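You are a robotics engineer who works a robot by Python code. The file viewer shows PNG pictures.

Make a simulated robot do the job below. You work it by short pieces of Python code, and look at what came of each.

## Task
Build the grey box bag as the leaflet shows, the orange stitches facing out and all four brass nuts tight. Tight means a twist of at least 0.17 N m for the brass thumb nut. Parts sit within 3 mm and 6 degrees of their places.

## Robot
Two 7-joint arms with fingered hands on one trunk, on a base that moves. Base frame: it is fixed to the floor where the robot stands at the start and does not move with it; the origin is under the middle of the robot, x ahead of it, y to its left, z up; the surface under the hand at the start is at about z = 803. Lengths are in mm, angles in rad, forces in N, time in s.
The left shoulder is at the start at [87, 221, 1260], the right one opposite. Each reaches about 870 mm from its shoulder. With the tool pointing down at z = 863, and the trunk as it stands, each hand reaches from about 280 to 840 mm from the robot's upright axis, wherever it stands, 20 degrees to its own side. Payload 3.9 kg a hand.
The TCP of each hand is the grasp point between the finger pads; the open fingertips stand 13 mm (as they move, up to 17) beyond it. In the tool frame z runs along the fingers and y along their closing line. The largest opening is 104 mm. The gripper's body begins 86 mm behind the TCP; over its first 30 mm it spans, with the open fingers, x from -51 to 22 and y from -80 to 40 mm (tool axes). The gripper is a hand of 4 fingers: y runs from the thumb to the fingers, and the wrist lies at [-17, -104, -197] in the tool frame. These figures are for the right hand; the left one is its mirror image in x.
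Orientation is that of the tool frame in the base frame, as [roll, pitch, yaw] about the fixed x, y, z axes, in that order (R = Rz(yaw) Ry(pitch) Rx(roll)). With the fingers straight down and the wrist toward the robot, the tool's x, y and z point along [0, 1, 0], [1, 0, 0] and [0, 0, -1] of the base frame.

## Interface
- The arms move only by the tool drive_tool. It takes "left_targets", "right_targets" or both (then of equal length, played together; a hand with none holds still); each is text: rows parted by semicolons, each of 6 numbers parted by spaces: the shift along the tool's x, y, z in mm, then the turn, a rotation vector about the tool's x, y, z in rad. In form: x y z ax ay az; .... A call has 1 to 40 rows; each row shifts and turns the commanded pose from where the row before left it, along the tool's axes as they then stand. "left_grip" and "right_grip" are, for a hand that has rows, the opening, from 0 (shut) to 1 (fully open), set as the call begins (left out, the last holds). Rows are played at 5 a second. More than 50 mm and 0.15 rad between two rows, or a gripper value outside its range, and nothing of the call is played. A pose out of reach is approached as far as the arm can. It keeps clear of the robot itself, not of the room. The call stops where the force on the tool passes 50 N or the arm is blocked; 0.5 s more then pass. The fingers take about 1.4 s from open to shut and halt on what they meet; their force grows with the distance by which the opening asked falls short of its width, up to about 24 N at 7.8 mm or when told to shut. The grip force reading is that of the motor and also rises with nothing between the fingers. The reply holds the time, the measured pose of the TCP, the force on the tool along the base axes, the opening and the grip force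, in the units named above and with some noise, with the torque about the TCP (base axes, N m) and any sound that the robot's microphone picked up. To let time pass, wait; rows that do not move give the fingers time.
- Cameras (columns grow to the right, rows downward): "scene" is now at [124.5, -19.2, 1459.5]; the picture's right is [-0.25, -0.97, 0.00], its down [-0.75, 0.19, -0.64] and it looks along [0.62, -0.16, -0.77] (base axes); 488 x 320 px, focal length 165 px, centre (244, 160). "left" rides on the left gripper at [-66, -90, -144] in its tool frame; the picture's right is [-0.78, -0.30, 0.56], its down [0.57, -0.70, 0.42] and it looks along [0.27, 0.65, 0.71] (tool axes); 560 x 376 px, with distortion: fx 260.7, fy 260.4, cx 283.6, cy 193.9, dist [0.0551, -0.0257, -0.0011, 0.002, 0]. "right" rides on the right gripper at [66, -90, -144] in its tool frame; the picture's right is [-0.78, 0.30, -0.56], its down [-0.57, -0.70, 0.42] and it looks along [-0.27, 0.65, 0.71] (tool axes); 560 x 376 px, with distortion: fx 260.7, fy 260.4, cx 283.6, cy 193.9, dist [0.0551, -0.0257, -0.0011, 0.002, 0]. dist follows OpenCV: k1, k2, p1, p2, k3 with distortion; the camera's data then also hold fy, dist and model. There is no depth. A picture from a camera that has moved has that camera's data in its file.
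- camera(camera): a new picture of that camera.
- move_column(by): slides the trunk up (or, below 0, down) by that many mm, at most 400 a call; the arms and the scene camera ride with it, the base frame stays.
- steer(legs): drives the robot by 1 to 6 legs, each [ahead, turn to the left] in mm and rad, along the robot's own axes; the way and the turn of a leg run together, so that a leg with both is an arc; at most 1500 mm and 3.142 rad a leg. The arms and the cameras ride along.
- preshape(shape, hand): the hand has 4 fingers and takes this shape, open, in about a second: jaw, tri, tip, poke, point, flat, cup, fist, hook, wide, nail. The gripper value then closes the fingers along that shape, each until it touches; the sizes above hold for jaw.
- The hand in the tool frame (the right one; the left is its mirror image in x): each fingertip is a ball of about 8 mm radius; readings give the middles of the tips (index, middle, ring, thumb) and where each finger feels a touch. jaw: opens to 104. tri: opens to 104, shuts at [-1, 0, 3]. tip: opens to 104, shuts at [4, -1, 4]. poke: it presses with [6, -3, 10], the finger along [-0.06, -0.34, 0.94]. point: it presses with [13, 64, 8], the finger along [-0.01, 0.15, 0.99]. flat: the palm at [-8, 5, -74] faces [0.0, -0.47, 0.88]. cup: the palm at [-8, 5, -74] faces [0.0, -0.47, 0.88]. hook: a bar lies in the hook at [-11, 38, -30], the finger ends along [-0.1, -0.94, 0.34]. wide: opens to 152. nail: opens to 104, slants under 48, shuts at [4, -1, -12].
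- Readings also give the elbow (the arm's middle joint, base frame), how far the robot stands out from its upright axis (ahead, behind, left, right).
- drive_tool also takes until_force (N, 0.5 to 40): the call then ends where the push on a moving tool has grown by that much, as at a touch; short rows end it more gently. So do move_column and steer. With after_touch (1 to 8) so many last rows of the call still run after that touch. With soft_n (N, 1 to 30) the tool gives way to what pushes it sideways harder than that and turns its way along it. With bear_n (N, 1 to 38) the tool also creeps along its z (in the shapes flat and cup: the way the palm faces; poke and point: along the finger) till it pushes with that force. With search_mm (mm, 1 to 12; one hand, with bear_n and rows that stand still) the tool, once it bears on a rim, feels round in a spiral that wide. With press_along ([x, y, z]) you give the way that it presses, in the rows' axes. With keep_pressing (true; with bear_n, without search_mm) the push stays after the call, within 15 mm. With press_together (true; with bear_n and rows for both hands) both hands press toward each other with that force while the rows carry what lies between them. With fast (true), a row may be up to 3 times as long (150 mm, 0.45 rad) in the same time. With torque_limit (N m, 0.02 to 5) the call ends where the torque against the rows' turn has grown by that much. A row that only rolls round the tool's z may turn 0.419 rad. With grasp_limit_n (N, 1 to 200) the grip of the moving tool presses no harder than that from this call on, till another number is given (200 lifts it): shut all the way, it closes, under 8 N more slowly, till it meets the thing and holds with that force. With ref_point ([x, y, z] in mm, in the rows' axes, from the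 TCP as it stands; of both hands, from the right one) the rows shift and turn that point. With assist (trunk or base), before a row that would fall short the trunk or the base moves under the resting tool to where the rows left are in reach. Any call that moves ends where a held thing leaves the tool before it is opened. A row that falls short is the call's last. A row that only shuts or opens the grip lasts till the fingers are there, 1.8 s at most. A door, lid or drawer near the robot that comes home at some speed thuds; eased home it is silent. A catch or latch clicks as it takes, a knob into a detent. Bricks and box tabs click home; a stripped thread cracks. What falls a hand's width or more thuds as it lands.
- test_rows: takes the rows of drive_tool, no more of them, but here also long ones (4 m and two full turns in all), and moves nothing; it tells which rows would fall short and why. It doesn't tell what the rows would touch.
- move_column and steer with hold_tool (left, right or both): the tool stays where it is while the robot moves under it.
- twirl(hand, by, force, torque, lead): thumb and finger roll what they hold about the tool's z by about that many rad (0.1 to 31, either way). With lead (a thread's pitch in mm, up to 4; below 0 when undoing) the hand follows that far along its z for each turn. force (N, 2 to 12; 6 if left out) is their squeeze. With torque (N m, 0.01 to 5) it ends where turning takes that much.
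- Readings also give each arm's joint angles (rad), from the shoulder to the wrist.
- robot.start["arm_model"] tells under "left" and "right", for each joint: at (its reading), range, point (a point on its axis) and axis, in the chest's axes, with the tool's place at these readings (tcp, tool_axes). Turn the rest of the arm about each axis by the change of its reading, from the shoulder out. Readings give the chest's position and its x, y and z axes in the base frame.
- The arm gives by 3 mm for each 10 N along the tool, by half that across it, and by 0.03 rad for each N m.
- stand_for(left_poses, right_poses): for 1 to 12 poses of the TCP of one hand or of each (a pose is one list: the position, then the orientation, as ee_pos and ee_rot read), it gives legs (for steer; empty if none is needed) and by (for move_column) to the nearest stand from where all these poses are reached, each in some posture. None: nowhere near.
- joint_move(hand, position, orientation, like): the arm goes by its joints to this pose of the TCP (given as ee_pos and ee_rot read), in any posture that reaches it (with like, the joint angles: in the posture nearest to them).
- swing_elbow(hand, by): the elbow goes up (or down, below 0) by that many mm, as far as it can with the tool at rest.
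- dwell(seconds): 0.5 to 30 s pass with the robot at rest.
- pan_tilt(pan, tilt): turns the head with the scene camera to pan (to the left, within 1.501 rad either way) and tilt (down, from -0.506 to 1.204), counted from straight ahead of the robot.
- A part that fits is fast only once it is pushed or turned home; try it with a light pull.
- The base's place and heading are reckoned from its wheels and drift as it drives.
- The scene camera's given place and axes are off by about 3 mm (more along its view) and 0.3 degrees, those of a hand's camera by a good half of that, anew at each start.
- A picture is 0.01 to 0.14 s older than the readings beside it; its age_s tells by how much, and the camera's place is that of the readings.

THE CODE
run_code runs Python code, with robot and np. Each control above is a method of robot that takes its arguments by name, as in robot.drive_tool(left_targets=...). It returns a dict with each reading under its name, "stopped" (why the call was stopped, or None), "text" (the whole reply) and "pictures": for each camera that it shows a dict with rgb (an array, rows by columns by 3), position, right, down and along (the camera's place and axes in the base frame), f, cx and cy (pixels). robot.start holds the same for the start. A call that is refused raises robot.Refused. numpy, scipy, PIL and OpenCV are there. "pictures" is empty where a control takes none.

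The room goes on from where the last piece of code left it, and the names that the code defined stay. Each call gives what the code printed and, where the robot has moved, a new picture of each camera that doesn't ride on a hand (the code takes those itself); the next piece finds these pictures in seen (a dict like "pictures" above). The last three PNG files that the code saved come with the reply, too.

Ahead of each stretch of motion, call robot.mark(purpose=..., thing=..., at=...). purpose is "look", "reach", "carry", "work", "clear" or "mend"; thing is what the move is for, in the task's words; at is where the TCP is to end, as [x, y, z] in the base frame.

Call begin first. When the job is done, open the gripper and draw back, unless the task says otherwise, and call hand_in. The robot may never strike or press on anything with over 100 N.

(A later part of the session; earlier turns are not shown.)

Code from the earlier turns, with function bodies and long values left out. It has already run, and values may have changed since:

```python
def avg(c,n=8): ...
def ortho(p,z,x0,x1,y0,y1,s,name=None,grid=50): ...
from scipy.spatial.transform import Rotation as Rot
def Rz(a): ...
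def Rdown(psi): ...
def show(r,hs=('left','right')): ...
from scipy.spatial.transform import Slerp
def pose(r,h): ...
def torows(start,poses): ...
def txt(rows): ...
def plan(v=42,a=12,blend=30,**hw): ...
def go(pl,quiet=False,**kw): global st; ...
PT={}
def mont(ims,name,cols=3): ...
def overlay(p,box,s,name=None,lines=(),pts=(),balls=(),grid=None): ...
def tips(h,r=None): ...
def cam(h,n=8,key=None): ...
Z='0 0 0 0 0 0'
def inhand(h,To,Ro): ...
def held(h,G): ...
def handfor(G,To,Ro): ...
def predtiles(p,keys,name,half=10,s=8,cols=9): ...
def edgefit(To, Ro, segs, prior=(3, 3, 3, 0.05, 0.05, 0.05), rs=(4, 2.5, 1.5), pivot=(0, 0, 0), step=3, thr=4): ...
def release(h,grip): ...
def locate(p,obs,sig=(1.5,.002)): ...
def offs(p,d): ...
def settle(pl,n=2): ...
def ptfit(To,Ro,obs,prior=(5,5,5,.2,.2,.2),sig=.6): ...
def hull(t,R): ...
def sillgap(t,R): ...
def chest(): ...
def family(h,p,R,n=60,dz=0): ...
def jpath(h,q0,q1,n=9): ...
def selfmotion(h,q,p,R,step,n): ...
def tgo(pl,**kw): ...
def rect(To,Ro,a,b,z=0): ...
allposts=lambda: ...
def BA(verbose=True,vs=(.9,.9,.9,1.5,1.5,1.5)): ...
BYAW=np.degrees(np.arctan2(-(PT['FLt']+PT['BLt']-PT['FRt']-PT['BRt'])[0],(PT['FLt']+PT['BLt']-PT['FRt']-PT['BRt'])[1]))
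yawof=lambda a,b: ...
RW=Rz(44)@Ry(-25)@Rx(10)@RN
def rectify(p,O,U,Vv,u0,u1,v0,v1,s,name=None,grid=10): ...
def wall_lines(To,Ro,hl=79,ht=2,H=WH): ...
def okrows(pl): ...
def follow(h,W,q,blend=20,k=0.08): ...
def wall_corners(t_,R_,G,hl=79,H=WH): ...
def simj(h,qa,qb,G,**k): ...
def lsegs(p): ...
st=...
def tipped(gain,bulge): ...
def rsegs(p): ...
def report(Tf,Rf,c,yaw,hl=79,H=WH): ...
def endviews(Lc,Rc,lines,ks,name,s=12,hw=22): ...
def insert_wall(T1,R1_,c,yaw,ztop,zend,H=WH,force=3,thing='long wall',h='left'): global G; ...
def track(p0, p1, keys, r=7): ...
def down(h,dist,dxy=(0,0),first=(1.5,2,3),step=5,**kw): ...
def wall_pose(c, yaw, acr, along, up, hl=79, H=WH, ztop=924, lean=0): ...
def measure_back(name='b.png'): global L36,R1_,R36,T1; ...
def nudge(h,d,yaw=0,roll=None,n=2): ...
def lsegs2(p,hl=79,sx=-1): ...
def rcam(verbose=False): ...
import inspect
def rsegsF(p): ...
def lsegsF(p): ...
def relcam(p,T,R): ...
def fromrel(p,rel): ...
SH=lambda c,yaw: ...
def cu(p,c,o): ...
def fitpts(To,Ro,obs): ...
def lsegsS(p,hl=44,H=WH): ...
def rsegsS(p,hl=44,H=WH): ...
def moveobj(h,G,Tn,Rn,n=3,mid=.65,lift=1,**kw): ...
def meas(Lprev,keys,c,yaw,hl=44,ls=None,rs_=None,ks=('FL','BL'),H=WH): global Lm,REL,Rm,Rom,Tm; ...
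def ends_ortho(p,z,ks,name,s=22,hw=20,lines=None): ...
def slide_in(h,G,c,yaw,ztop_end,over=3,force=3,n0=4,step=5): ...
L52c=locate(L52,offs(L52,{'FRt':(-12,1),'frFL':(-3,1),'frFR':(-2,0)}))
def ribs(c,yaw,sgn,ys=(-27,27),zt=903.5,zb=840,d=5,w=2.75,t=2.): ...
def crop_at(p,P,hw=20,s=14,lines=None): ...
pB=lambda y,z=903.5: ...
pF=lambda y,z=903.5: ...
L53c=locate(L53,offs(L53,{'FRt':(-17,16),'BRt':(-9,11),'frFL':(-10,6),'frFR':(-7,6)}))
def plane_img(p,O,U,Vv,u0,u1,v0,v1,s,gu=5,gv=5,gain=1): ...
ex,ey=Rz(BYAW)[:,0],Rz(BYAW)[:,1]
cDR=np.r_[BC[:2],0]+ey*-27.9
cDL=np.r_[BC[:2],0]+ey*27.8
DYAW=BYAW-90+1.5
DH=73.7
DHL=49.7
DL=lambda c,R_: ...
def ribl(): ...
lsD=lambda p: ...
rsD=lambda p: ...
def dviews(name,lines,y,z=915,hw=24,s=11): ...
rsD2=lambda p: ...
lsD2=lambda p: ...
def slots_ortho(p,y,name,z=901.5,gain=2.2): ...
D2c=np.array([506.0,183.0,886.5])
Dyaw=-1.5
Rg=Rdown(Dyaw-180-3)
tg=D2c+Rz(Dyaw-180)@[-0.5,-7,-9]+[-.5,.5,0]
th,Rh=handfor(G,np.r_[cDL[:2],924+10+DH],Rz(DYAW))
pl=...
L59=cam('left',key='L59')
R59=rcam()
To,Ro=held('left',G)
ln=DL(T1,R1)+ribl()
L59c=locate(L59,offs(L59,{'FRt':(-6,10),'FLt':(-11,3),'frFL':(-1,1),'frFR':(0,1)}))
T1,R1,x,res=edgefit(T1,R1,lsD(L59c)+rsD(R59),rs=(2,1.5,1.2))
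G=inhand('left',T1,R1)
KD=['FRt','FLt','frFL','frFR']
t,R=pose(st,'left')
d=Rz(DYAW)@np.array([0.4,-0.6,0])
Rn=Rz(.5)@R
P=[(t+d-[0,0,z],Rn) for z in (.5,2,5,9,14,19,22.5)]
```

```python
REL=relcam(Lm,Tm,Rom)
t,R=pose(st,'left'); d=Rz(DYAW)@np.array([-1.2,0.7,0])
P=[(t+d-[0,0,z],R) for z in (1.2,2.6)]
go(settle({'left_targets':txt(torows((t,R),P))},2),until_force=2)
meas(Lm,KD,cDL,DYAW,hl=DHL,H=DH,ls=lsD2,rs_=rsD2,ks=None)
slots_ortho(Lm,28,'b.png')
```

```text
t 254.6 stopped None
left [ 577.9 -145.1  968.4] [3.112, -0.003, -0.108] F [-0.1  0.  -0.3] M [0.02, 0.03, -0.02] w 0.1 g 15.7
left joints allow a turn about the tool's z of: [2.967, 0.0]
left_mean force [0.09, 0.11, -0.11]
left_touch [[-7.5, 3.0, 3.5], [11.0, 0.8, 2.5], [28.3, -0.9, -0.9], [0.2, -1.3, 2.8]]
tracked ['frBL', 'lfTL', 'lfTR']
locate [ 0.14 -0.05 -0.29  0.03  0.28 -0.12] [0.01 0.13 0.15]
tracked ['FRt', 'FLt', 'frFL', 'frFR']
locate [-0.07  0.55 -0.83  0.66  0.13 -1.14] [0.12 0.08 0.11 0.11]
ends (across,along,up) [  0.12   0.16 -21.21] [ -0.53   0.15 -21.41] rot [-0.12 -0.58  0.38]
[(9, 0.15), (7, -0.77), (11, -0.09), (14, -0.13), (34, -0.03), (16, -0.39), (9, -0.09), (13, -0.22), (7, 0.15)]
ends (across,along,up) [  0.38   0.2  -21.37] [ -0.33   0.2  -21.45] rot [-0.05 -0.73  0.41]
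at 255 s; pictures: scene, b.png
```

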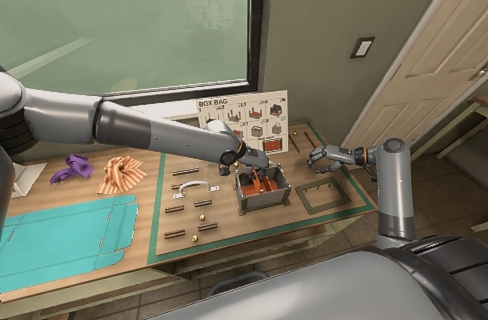

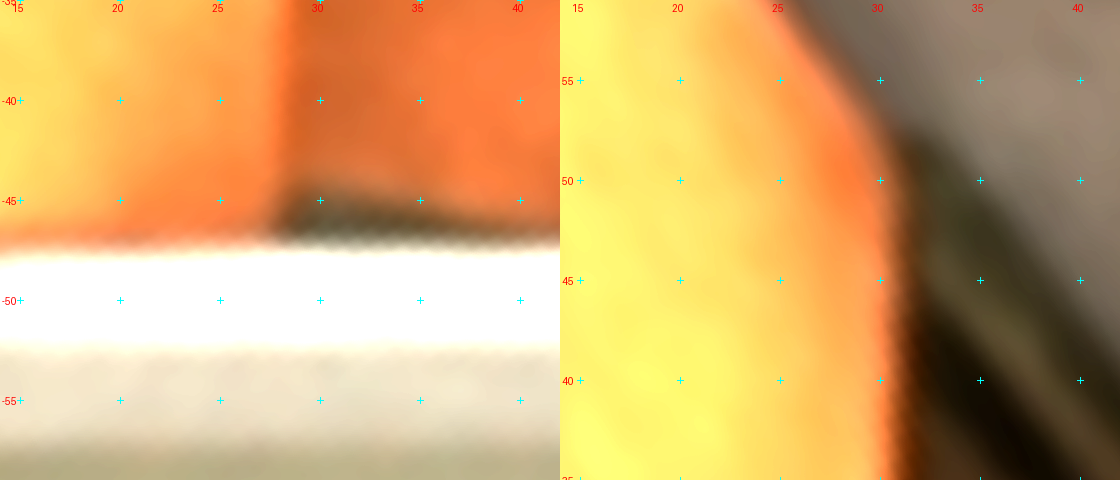

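```python
REL=relcam(Lm,Tm,Rom)
t,R=pose(st,'left'); d=Rz(DYAW)@np.array([0.3,0.1,0]); Rn=Rz(-.4)@R
P=[(t+d-[0,0,z],Rn) for z in (.2,1.5,3.5,6)]
go(settle({'left_targets':txt(torows((t,R),P))},2),until_force=2)
meas(Lm,KD,cDL,DYAW,hl=DHL,H=DH,ls=lsD2,rs_=rsD2,ks=None)
dviews('a.png',[],28,z=903,hw=18,s=14)
```

```text
t 256.0 stopped None
left [ 578.8 -143.1  961.4] [3.109, -0.002, -0.11] F [-0.2 -0.6 -0.7] M [0.02, -0.01, -0.03] w 0.1 g 16.0
left joints allow a turn about the tool's z of: [2.967, 0.0]
left_mean force [-0.34, -0.43, -0.37]
left_touch [[-7.8, 3.7, 4.2], [11.1, 1.0, 3.1], [29.1, -0.7, -0.1], [-0.1, -1.3, 2.6]]
tracked ['frBL', 'lfTL', 'lfTR']
locate [ 0.17 -0.07 -0.39 -0.12  0.4  -0.2 ] [0.02 0.12 0.13]
tracked ['FRt', 'FLt', 'frFL', 'frFR']
locate [-0.11 -1.47 -0.39  0.87 -0.63  0.65] [0.15 0.06 0.19 0.21]
ends (across,along,up) [  0.43   1.31 -27.88] [ -0.26   1.31 -28.02] rot [-0.08 -0.88  0.4 ]
[(9, 0.13), (9, -0.17), (10, -0.04), (14, -0.03), (33, -0.02), (16, -0.04), (9, -0.05), (14, -0.07), (7, -0.03)]
ends (across,along,up) [  0.57   1.3  -27.22] [  0.41   1.3  -27.11] rot [ 0.06 -1.69  0.09]
at 256 s; pictures: scene, a.png
```

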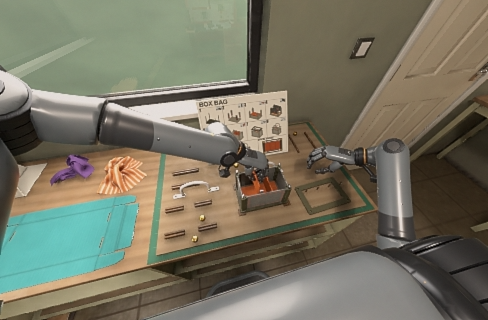

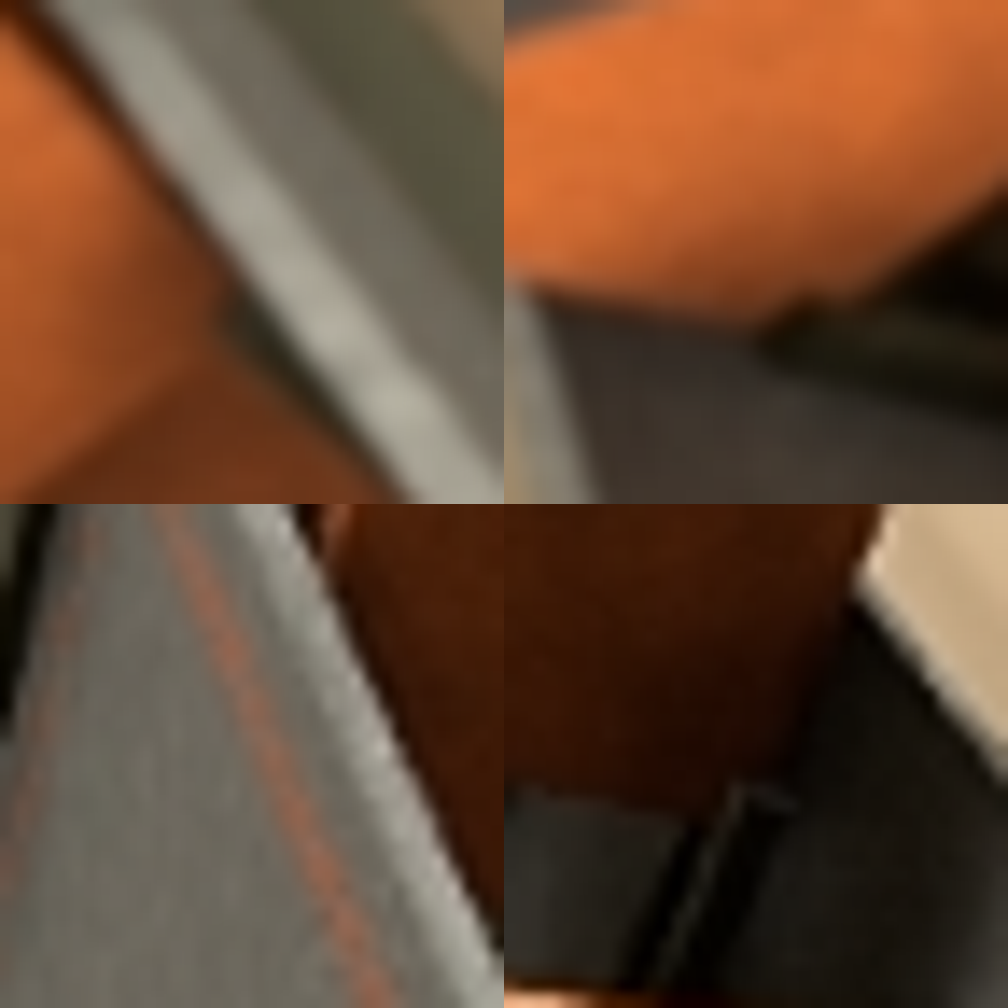

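```python
G=inhand('left',Tm,Rom)
slide_in('left',G,cDL+.7*ex-.3*ey,DYAW,903.2,over=3.5,force=4)
L60=cam('left',key='L60'); R60=rcam()
ln=DL(np.r_[cDL[:2],903.5],Rz(DYAW))+DL(np.r_[cDR[:2],903.5],Rz(DYAW))
overlay(R60,(60,40,320,280),4,'a.png',lines=ln)
overlay(L60,(0,0,560,376),2.5,'b.png',lines=ln)
```

```text
to [ 578.25 -144.81  890.64]
t 259.8 stopped stopped in row 15 (left hand): the force on the tool changed by as much as was asked; the commanded pose now lies on the row's line, as far along as the tool got
left [ 578.7 -146.6  895.2] [3.14, -0.006, -0.111] F [-0.1  1.7  1.3] M [-0.02, 0.0, 0.0] w 0.1 g 15.7
left joints allow a turn about the tool's z of: [2.094, -0.175]
stopped in row 15 (left hand): the force on the tool changed by as much as was asked; the commanded pose now lies on the row's line, as far along as the tool got
left_touch [[-7.5, 2.7, 4.4], [10.9, 1.5, 3.5], [28.9, -1.0, -0.8], [-0.8, -2.0, 3.2]]
tracked ['BRt', 'frBL', 'lfTL', 'lfTR']
locate [ 0.31 -0.08 -0.48 -0.12  0.09 -0.04] [0.7  0.26 0.12 0.11]
at 260 s; pictures: scene, a.png, b.png
```

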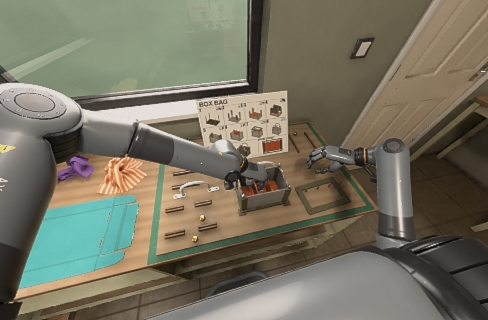

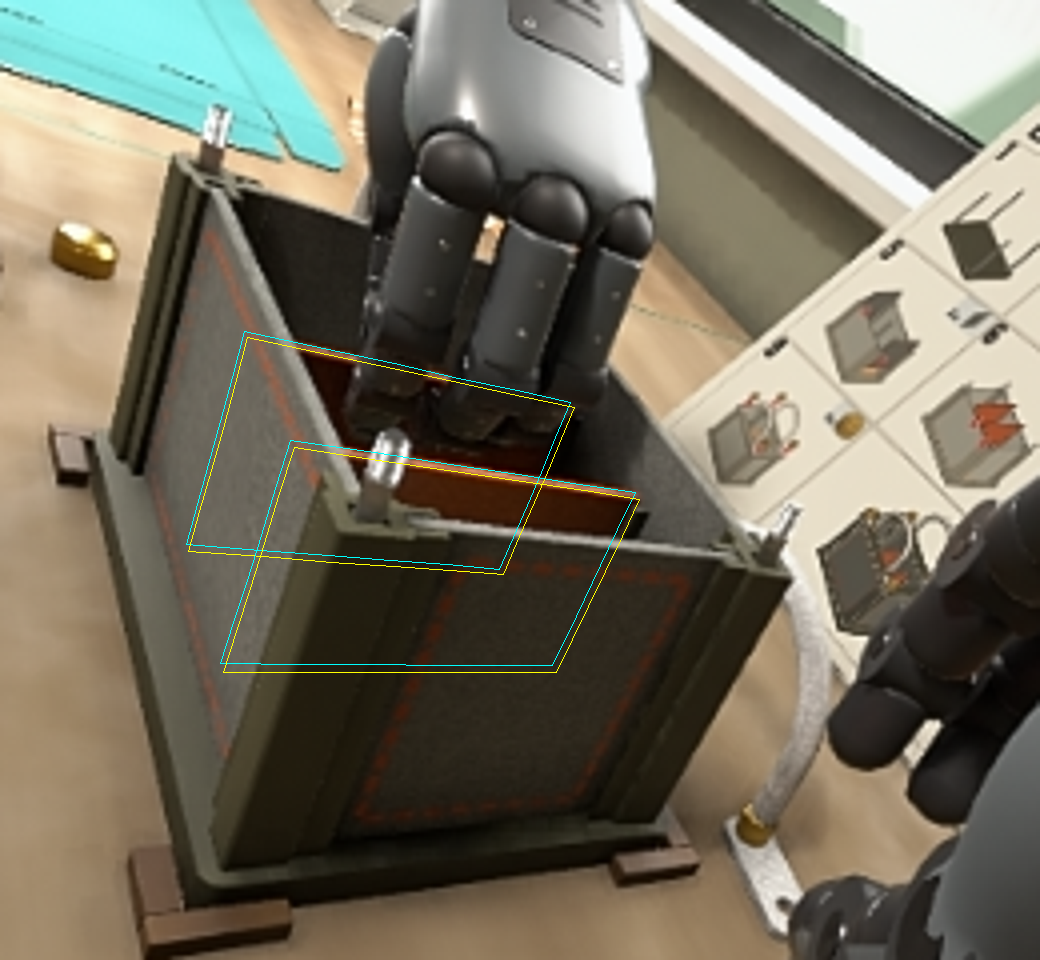

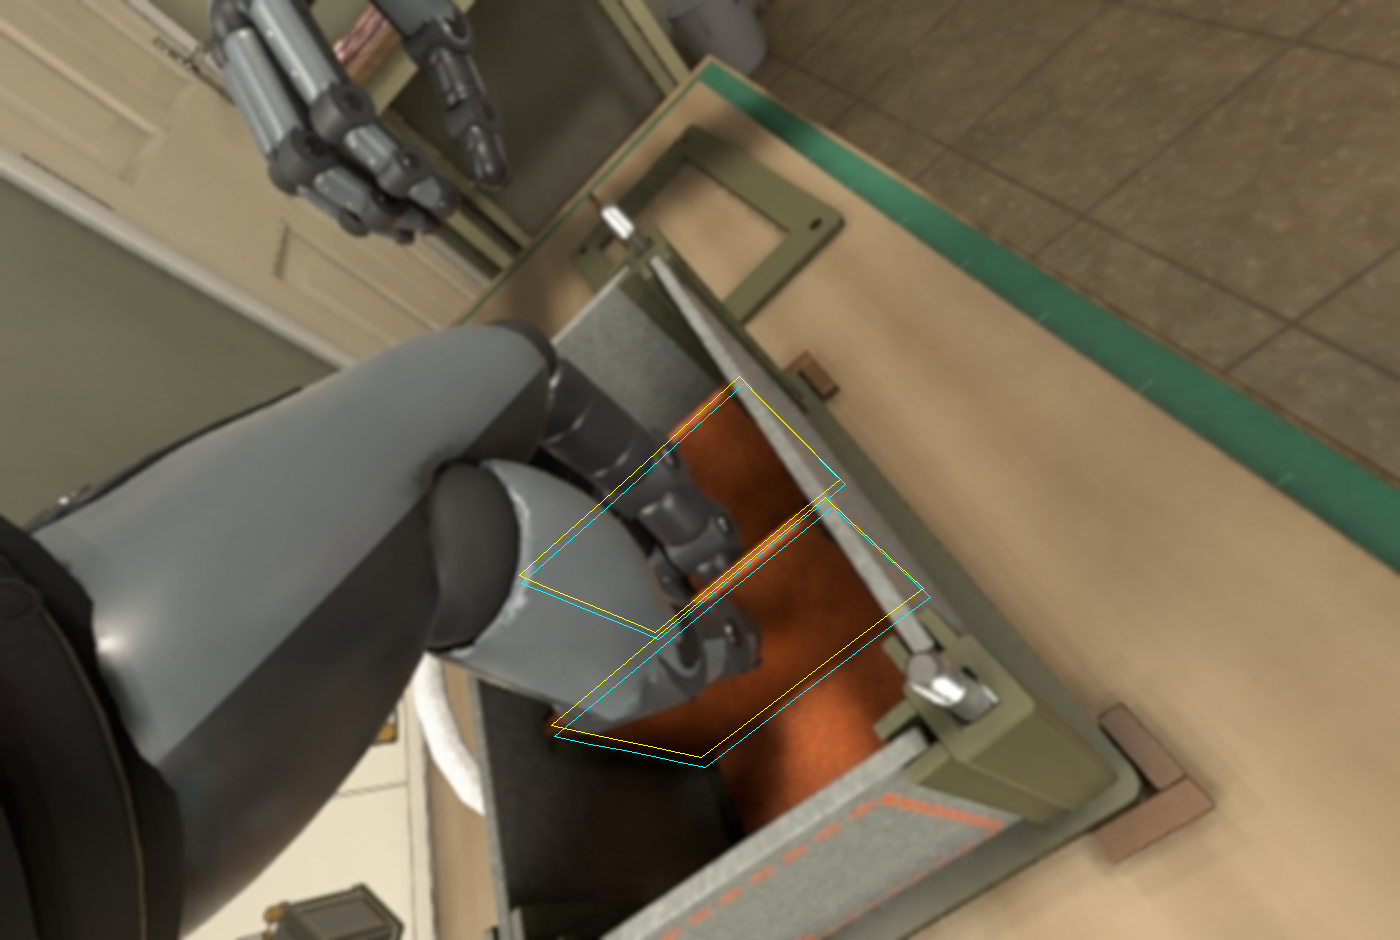

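```python
overlay(R60,(0,280,280,376),5,'a.png')
mont([ortho(L53c,818,420,600,-570,-310,4.5,None,grid=20),ortho(L52c,818,420,600,-570,-310,4.5,None,grid=20)],'b.png',1)
sc=avg('scene',12); ortho(sc,818,400,960,-620,-60,2,'c.png',grid=40)
```

```text
at 260 s; pictures: a.png, b.png, c.png
```

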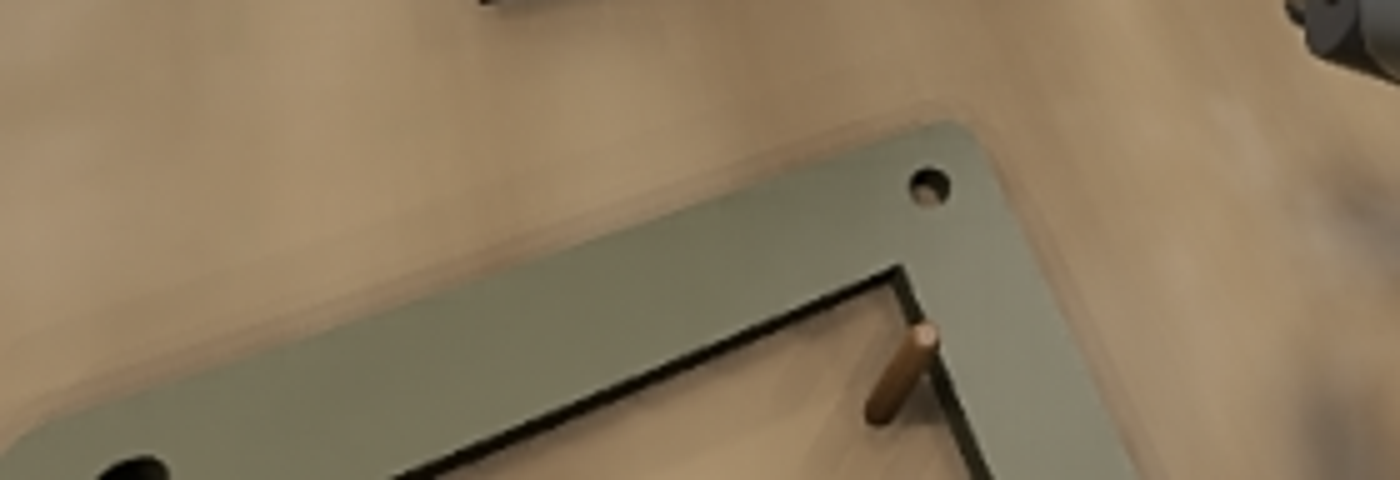

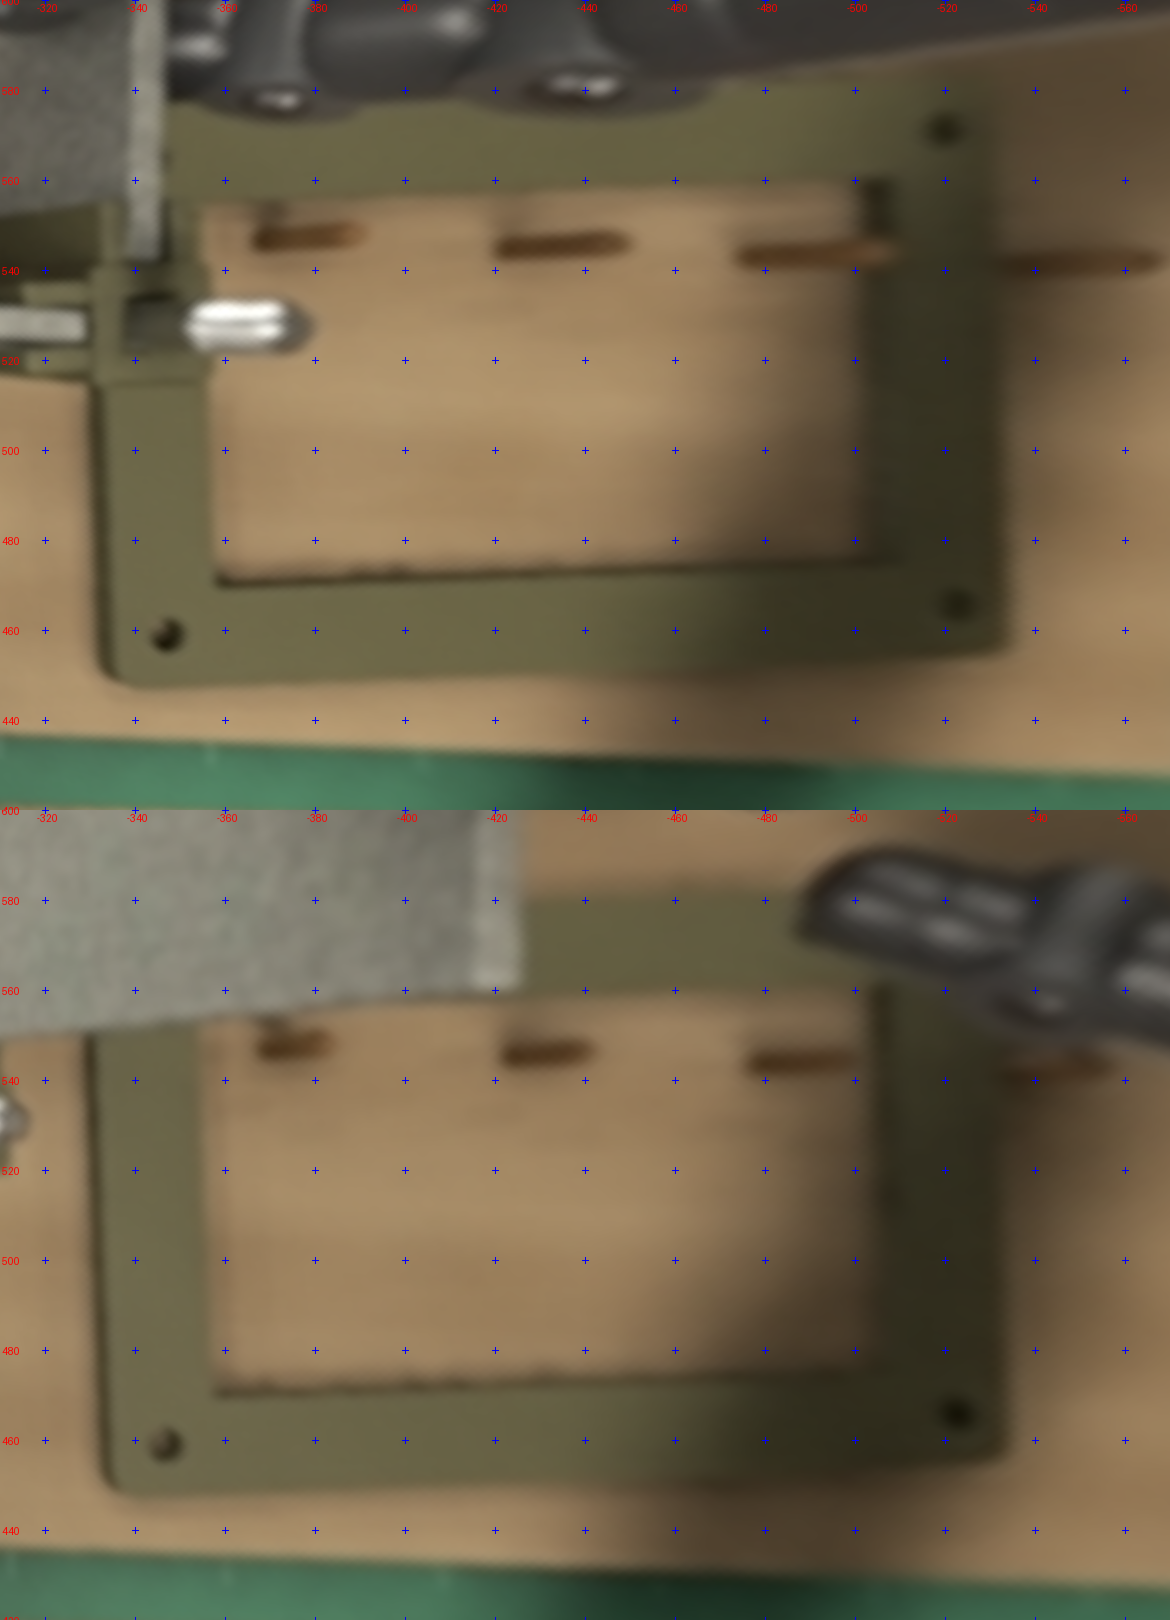

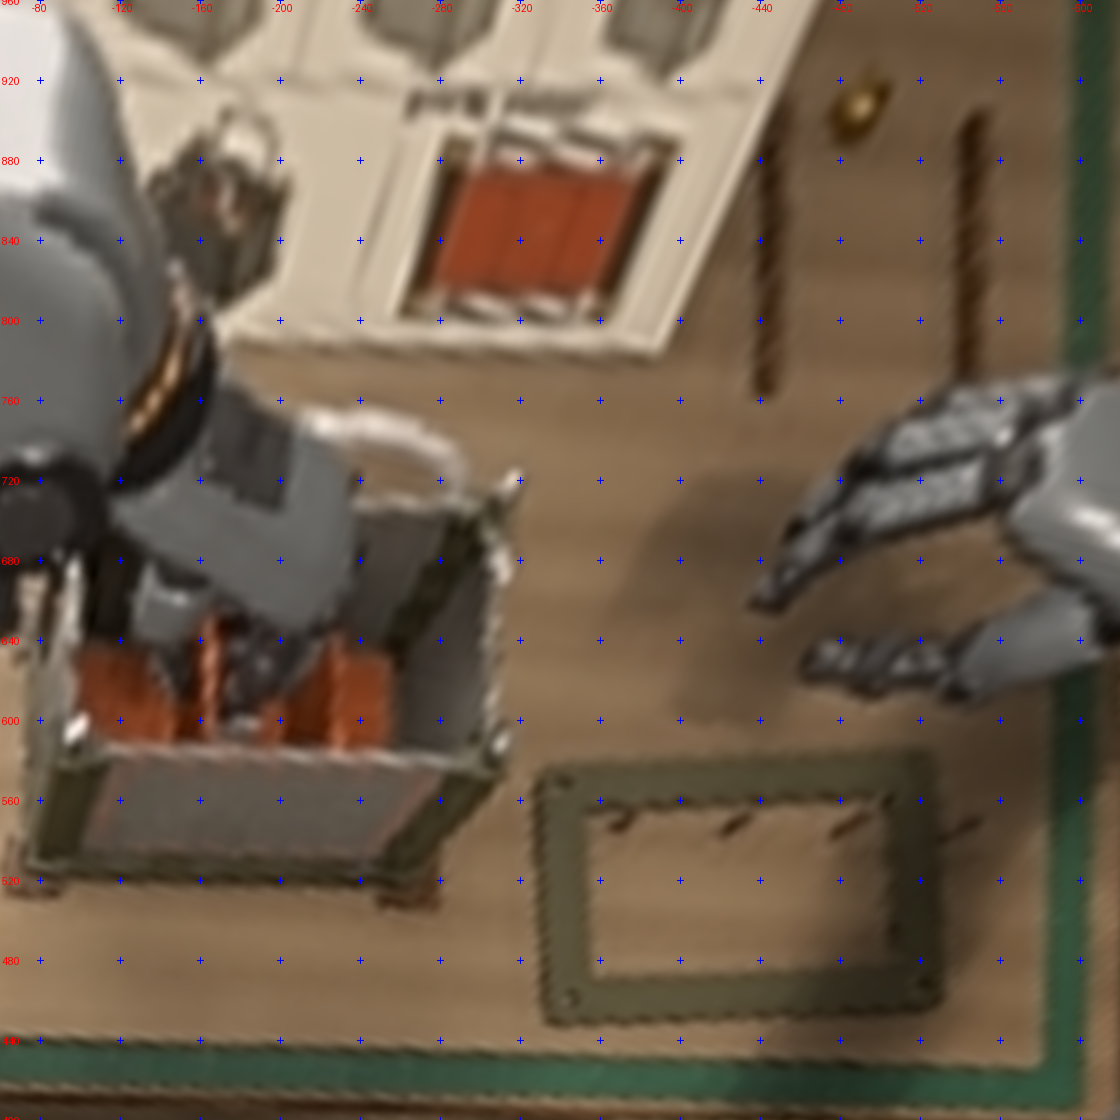

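```python
Mx=np.diag([1,-1,1.]); RWl=Rz(2*BYAW)@Mx@RW@np.diag([-1,1,1.]); TWl=np.array([581,33,947.])
t,R=pose(st,'left'); tr,Rr=pose(st,'right')
print(robot.test_rows(left_targets=txt(torows((t,R),[(t+[0,0,90],R),(TWl+[0,0,30],RWl),(TWl,RWl)])))['text'])
FBm=(PT['frFL']+PT['frFR'])/2; print(FBm)
for psi in (-11,2,15):
    Rg=Rdown(psi)
    W=[(np.array([480,-430,900.]),Rg),(np.array([462.5,-434.6,812.]),Rg),(np.array([462.5,-434.6,900.]),Rg),(np.array([490,-330,985.]),Rg),(np.array([531,-172,975.]),Rz(-4)@Rg),(np.array([531,-172,920.]),Rz(-4)@Rg)]
    print(psi,robot.test_rows(right_targets=txt(torows((tr,Rr),W)))['text'][:330])
```

```text
every row is in reach
left fingertips at the last pose, as now bent (base frame): [[580.0, 23.0, 948.0], [594.0, 35.0, 945.0], [607.0, 49.0, 944.0], [576.0, 39.0, 941.0]]
[ 462.48 -434.59  818.29]
-11 right hand would fall short: row 4, 5, 6 (row 4: joint 1, 4 at its end (1 is at the shoulder); short by 96.0 mm and 0.0 rad; another posture of the arm reaches the last pose; with assist the robot looks for a place from which the rows are in reach)
right fingertips at the last pose, as now bent (base frame): [[550.0, -168.0, 917
2 right hand would fall short: row 4, 5, 6 (row 4: the arm would meet the robot's body; short by 93.0 mm and 0.0 rad; another posture of the arm reaches the last pose; with assist the robot looks for a place from which the rows are in reach)
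right fingertips at the last pose, as now bent (base frame): [[549.0, -164.0, 917.0], [549
15 right hand would fall short: row 4, 5, 6 (row 4: the arm would meet the robot's body; short by 75.0 mm and 0.0 rad; another posture of the arm reaches the last pose; with assist the robot looks for a place from which the rows are in reach)
right fingertips at the last pose, as now bent (base frame): [[547.0, -160.0, 917.0], [551
at 260 s; pictures: scene
```

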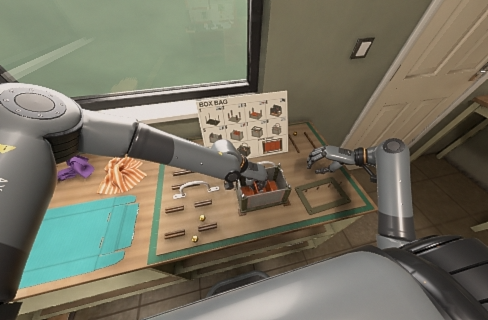

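```python
print(st['stands out'],st['trunk travel left (down, up)'],st['chest position'])
def both(Wl,Wr):
    n=max(len(Wl),len(Wr)); Wl=Wl+[Wl[-1]]*(n-len(Wl)); Wr=Wr+[Wr[-1]]*(n-len(Wr))
    return robot.test_rows(left_targets=txt(torows(pose(st,'left'),Wl)),right_targets=txt(torows(pose(st,'right'),Wr)))['text'].split('\n')[0][:260]
Wl=[(t+[0,0,90],R),(TWl+[0,0,30],RWl),(TWl,RWl)]
for psi in (15,-11):
  for dz in (0,60,100,140):
    Rg=Rdown(psi); o=np.array([0,0,-dz])
    W=[(np.array([480,-430,900.])+o,Rg),(np.array([462.5,-434.6,812.])+o,Rg),(np.array([462.5,-434.6,870.])+o,Rg),(np.array([510,-400,955.])+o,Rg),(np.array([531,-172,955.])+o,Rz(-4)@Rg),(np.array([531,-172,915.])+o,Rz(-4)@Rg)]
    print(psi,dz,both(Wl,W))
for psi in (195,169):
    Rg=Rdown(psi); o=np.zeros(3)
    W=[(np.array([530,-420,930.]),Rdown(100)),(np.array([480,-430,900.])+o,Rg),(np.array([462.5,-434.6,812.])+o,Rg),(np.array([462.5,-434.6,870.])+o,Rg),(np.array([510,-400,955.])+o,Rg),(np.array([531,-172,955.])+o,Rz(-4)@Rg),(np.array([531,-172,915.])+o,Rz(-4)@Rg)]
    print(psi,both(Wl,W))
```

```text
[499.0, 235.0, 295.0, 593.0] [-706.0, 234.0] [146.8, -1.3, 1253.7]
15 0 right hand would fall short: row 5, 6 (row 5: the arm would meet the robot's body; short by 178.0 mm and 0.052 rad; another posture of the arm reaches the last pose; with assist the robot looks for a place from which the rows are in reach)
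15 60 every row is in reach
15 100 every row is in reach
15 140 every row is in reach
-11 0 right hand would fall short: row 5, 6 (row 5: the arm would meet the robot's body; short by 213.0 mm and 0.07 rad; another posture of the arm reaches the last pose; with assist the robot looks for a place from which the rows are in reach)
-11 60 every row is in reach
-11 100 every row is in reach
-11 140 every row is in reach
195 every row is in reach
169 every row is in reach
at 260 s; pictures: scene
```

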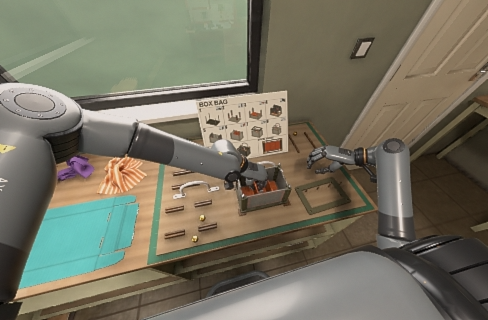

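```python
robot.mark(purpose='clear',thing='second orange divider',at=[578.7,-146.6,985])
release('left',0.22)
st=robot.move_column(by=90); show(st,['left','right']); print(st['chest position'])
robot.mark(purpose='reach',thing='frame',at=[462.5,-434.6,815])
st=robot.preshape(shape='nail',hand='right'); print(st['right_fingertips'],st['right_width'])
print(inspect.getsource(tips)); print(tips('right') if tips.__code__.co_argcount==1 else tips(st,'right'))
```

```text
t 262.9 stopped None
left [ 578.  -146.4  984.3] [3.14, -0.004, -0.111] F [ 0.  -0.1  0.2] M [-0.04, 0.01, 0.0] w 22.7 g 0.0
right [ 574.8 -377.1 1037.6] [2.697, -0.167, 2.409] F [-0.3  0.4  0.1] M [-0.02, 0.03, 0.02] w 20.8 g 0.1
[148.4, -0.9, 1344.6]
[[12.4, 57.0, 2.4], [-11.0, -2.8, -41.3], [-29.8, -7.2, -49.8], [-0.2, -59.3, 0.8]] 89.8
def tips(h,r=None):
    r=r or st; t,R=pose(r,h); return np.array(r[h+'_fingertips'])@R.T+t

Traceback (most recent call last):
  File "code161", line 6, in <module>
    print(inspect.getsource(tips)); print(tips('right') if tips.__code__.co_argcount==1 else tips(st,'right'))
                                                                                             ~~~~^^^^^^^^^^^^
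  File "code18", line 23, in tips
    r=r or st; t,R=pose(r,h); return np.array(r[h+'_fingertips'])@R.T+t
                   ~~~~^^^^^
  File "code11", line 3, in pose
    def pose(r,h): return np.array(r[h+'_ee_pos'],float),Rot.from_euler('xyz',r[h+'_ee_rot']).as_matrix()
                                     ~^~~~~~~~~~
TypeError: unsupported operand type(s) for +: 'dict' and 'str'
at 264 s; pictures: scene
```

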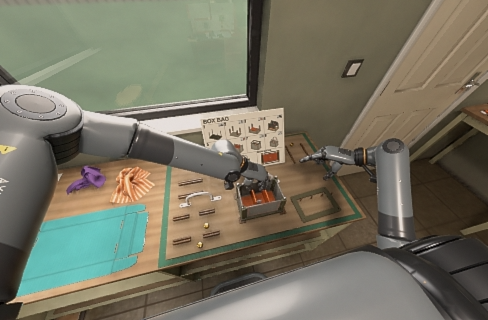

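```python
FYAW=2.0
Rg=Rdown(-11); t,R=pose(st,'left'); tr,Rr=pose(st,'right')
tgF=np.r_[FBm[:2],0]-Rg@[4,0,0]
pl=settle(plan(left=[(np.array([581,-40,985.]),Slerp([0,1],Rot.from_matrix([R,RWl]))(.55).as_matrix()),(TWl,RWl)],right=[(tgF+[10,0,905],Rg),(tgF+[0,0,838],Rg)],blend=30),3)
tgo(pl,right_grip=0.33)
print(st['right_fingertips'],st['right_width']); print(tips('right'))
L61=cam('left',key='L61'); R61=cam('right',key='R61')
def frame_lines(To,Ro,th=4.5):
    out=[rect(To,Ro,64,99),rect(To,Ro,42,77)]
    a=np.linspace(0,2*np.pi,17)
    for sx in (-1,1):
        for sy in (-1,1): out.append(np.c_[sx*53+3.75*np.cos(a),sy*88+3.75*np.sin(a),0*a]@Ro.T+To)
    return out
FC=FBm+Rz(FYAW)@[53,0,0]; FC[2]=818
overlay(R61,(0,0,560,376),2.5,'a.png',lines=frame_lines(FC,Rz(FYAW)))
overlay(L61,(0,0,560,376),2.5,'b.png',lines=allposts()+frame_lines(FC,Rz(FYAW)))
```

```text
t 269.2 stopped None
left [582.6  33.6 946.8] [2.708, 0.159, 0.658] F [-0.1 -0.6  0. ] M [-0.02, 0.02, 0.0] w 22.7 g 0.1
right [ 462.4 -438.4  836.3] [-3.136, 0.001, 1.381] F [ 0.4 -0.1 -0.1] M [-0.02, 0.0, 0.0] w 35.3 g 0.1
left joints allow a turn about the tool's z of: [3.84, -0.524]
right joints allow a turn about the tool's z of: [0.349, -3.84]
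left_mean force [-0.23, 0.2, 0.06]
right_mean force [0.06, 0.15, 0.1]
[[9.2, 23.0, -11.6], [-10.9, -3.7, -45.5], [-29.4, -6.9, -54.4], [0.2, -25.8, -13.2]] 35.3
[[ 486.79 -433.71  847.76]
 [ 456.97 -448.41  881.83]
 [ 450.39 -465.97  890.77]
 [ 437.18 -433.34  849.64]]
at 269 s; pictures: scene, a.png, b.png
```

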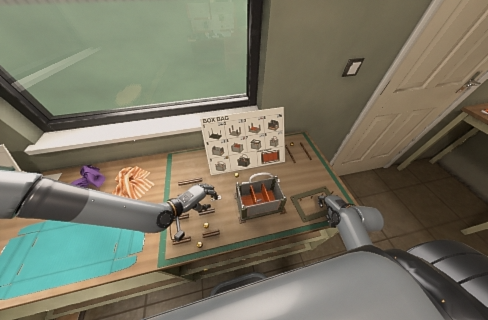

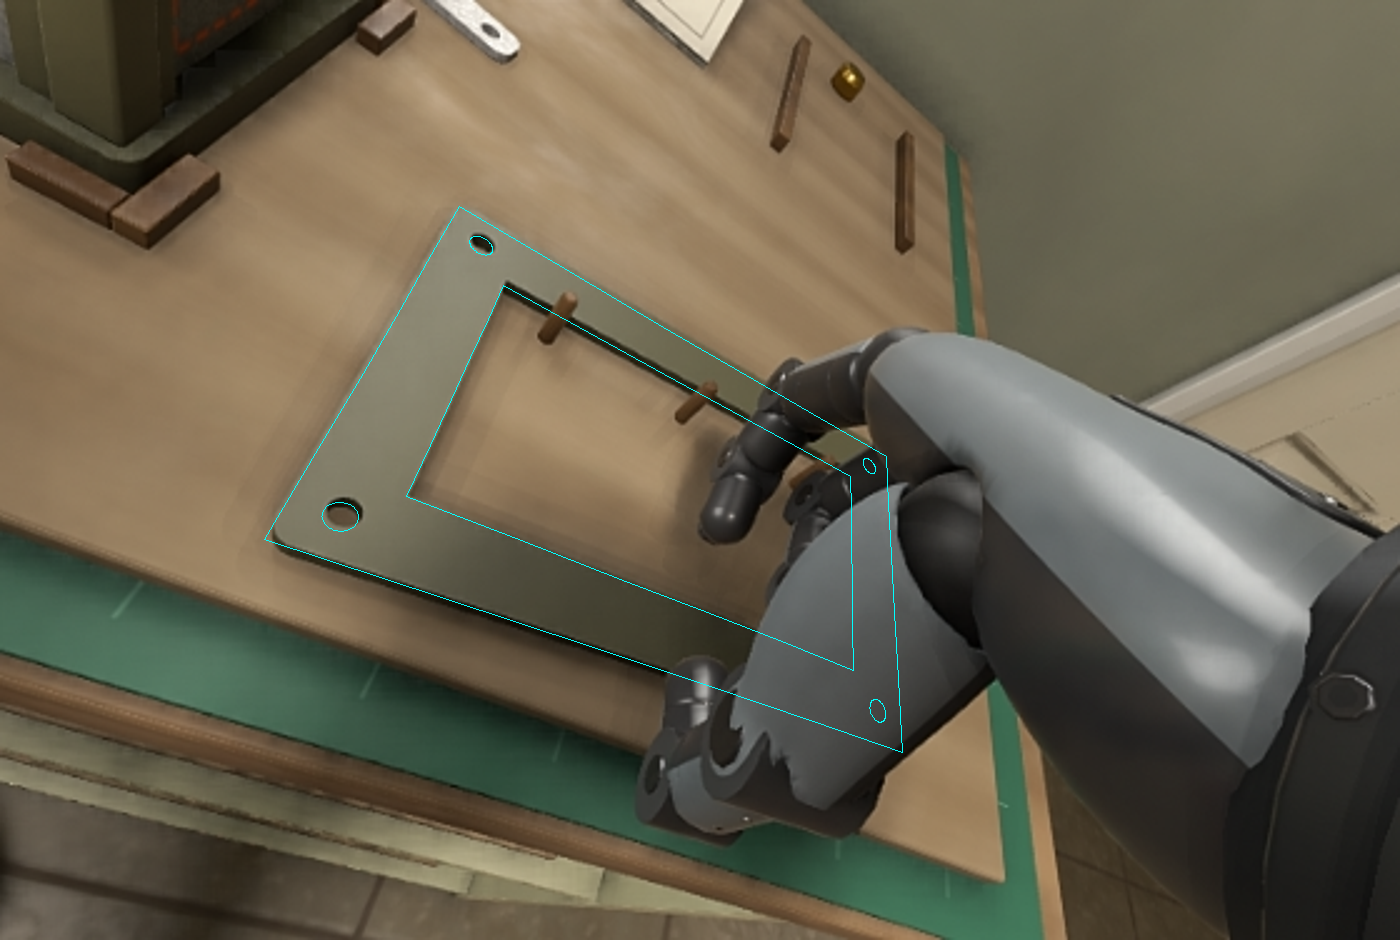

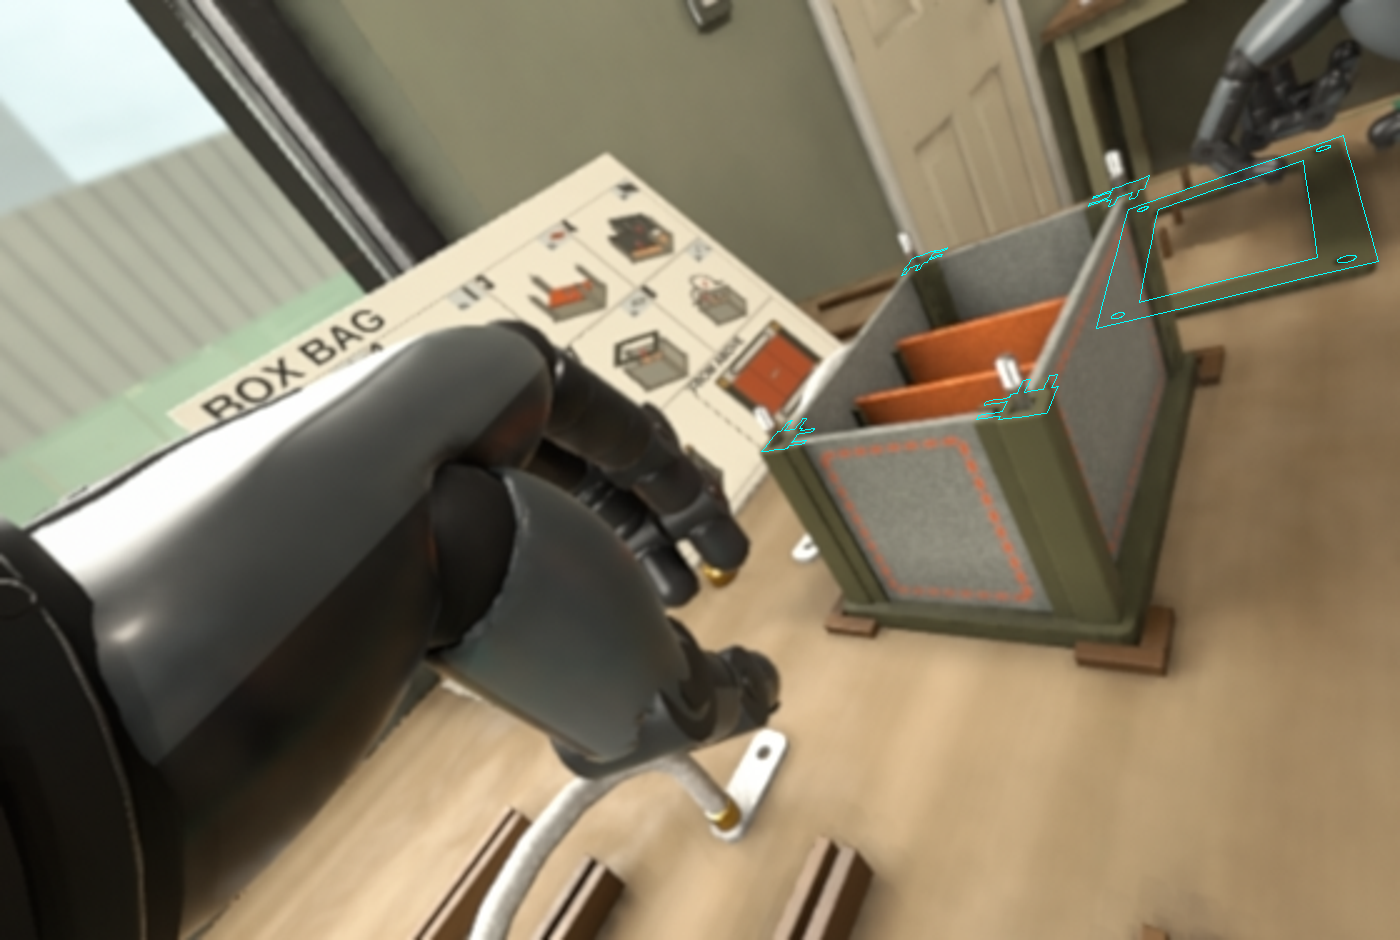

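```python
mid=tips('right')[[0,3]].mean(0); tr,Rr=pose(st,'right')
d=np.r_[FBm[:2]-mid[:2],0]+[.4,0,0]; print(d)
P=[(tr+d-[0,0,z],Rr) for z in (5,11,16,19.5)]
tgo({'right_targets':txt(torows((tr,Rr),P))},until_force=3)
go({'right_targets':';'.join([Z]*2)},bear_n=3)
print(tips('right'))
R62=cam('right',key='R62')
overlay(R62,(130,120,430,376),4,'a.png',lines=frame_lines(FC,Rz(FYAW)))
```

```text
[ 0.9  -1.07  0.  ]
t 270.4 stopped None
right [ 460.  -439.   817.3] [-3.136, 0.001, 1.379] F [0.6 0.1 0.5] M [-0.01, 0.02, 0.01] w 35.3 g 0.0
right joints allow a turn about the tool's z of: [0.349, -4.014]
t 271.1 stopped None
right [ 460.2 -438.5  815.4] [-3.136, 0.001, 1.381] F [ 0.9  0.  -0.7] M [-0.01, 0.02, 0.04] w 35.3 g 0.1
right joints allow a turn about the tool's z of: [0.349, -4.014]
right_mean force [0.05, -0.02, -0.13]
[[ 484.59 -433.81  826.86]
 [ 454.77 -448.51  860.93]
 [ 448.19 -466.07  869.87]
 [ 434.98 -433.44  828.74]]
at 271 s; pictures: scene, a.png
```

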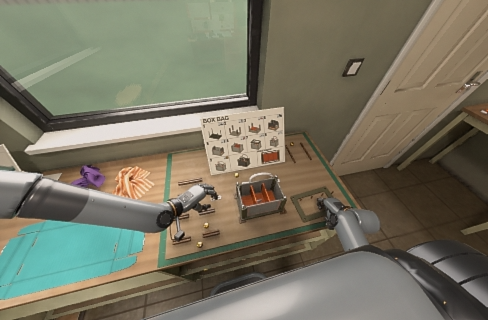

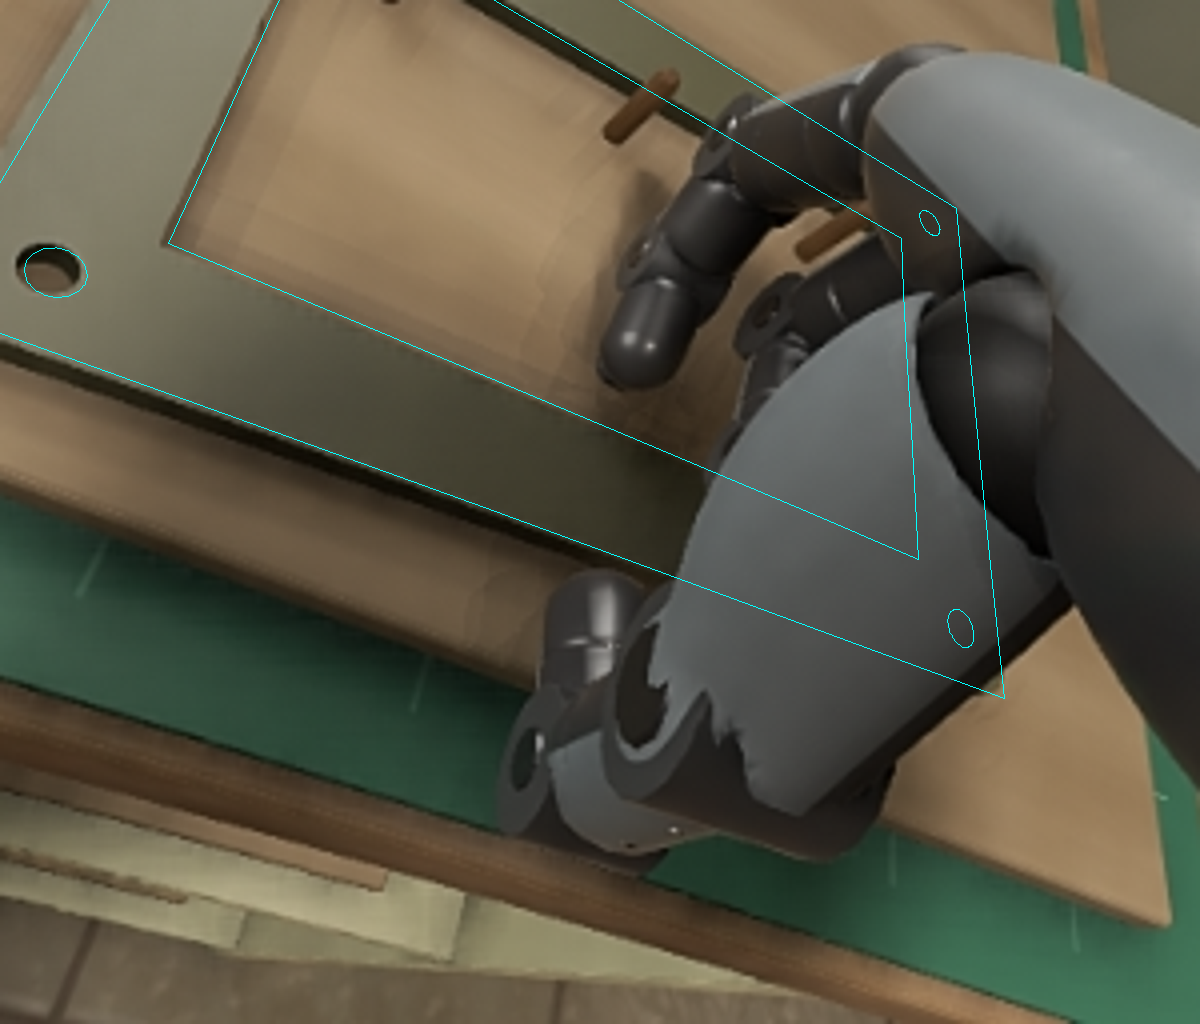

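```python
tr,Rr=pose(st,'right')
P=[(tr+[2.6,0,-z],Rr) for z in (1,3,5,7,9)]
go({'right_targets':txt(torows((tr,Rr),P))},until_force=2.5)
print(tips('right')); print(st.get('right_touch'))
R62=cam('right',key='R62')
overlay(R62,(130,120,430,376),4,'a.png',lines=frame_lines(FC,Rz(FYAW)))
```

```text
t 272.4 stopped None
right [ 464.1 -439.3  806.8] [-3.138, 0.001, 1.379] F [ 0.5 -0.9  1.3] M [-0.01, -0.07, -0.01] w 35.1 g 0.0
right joints allow a turn about the tool's z of: [0.349, -4.887]
right_touch [[13.2, 19.0, -5.0], None, None, None]
[[ 488.47 -434.65  818.31]
 [ 458.56 -449.28  852.32]
 [ 451.92 -466.83  861.25]
 [ 438.86 -434.18  820.09]]
[[13.2, 19.0, -5.0], None, None, None]
at 272 s; pictures: scene, a.png
```

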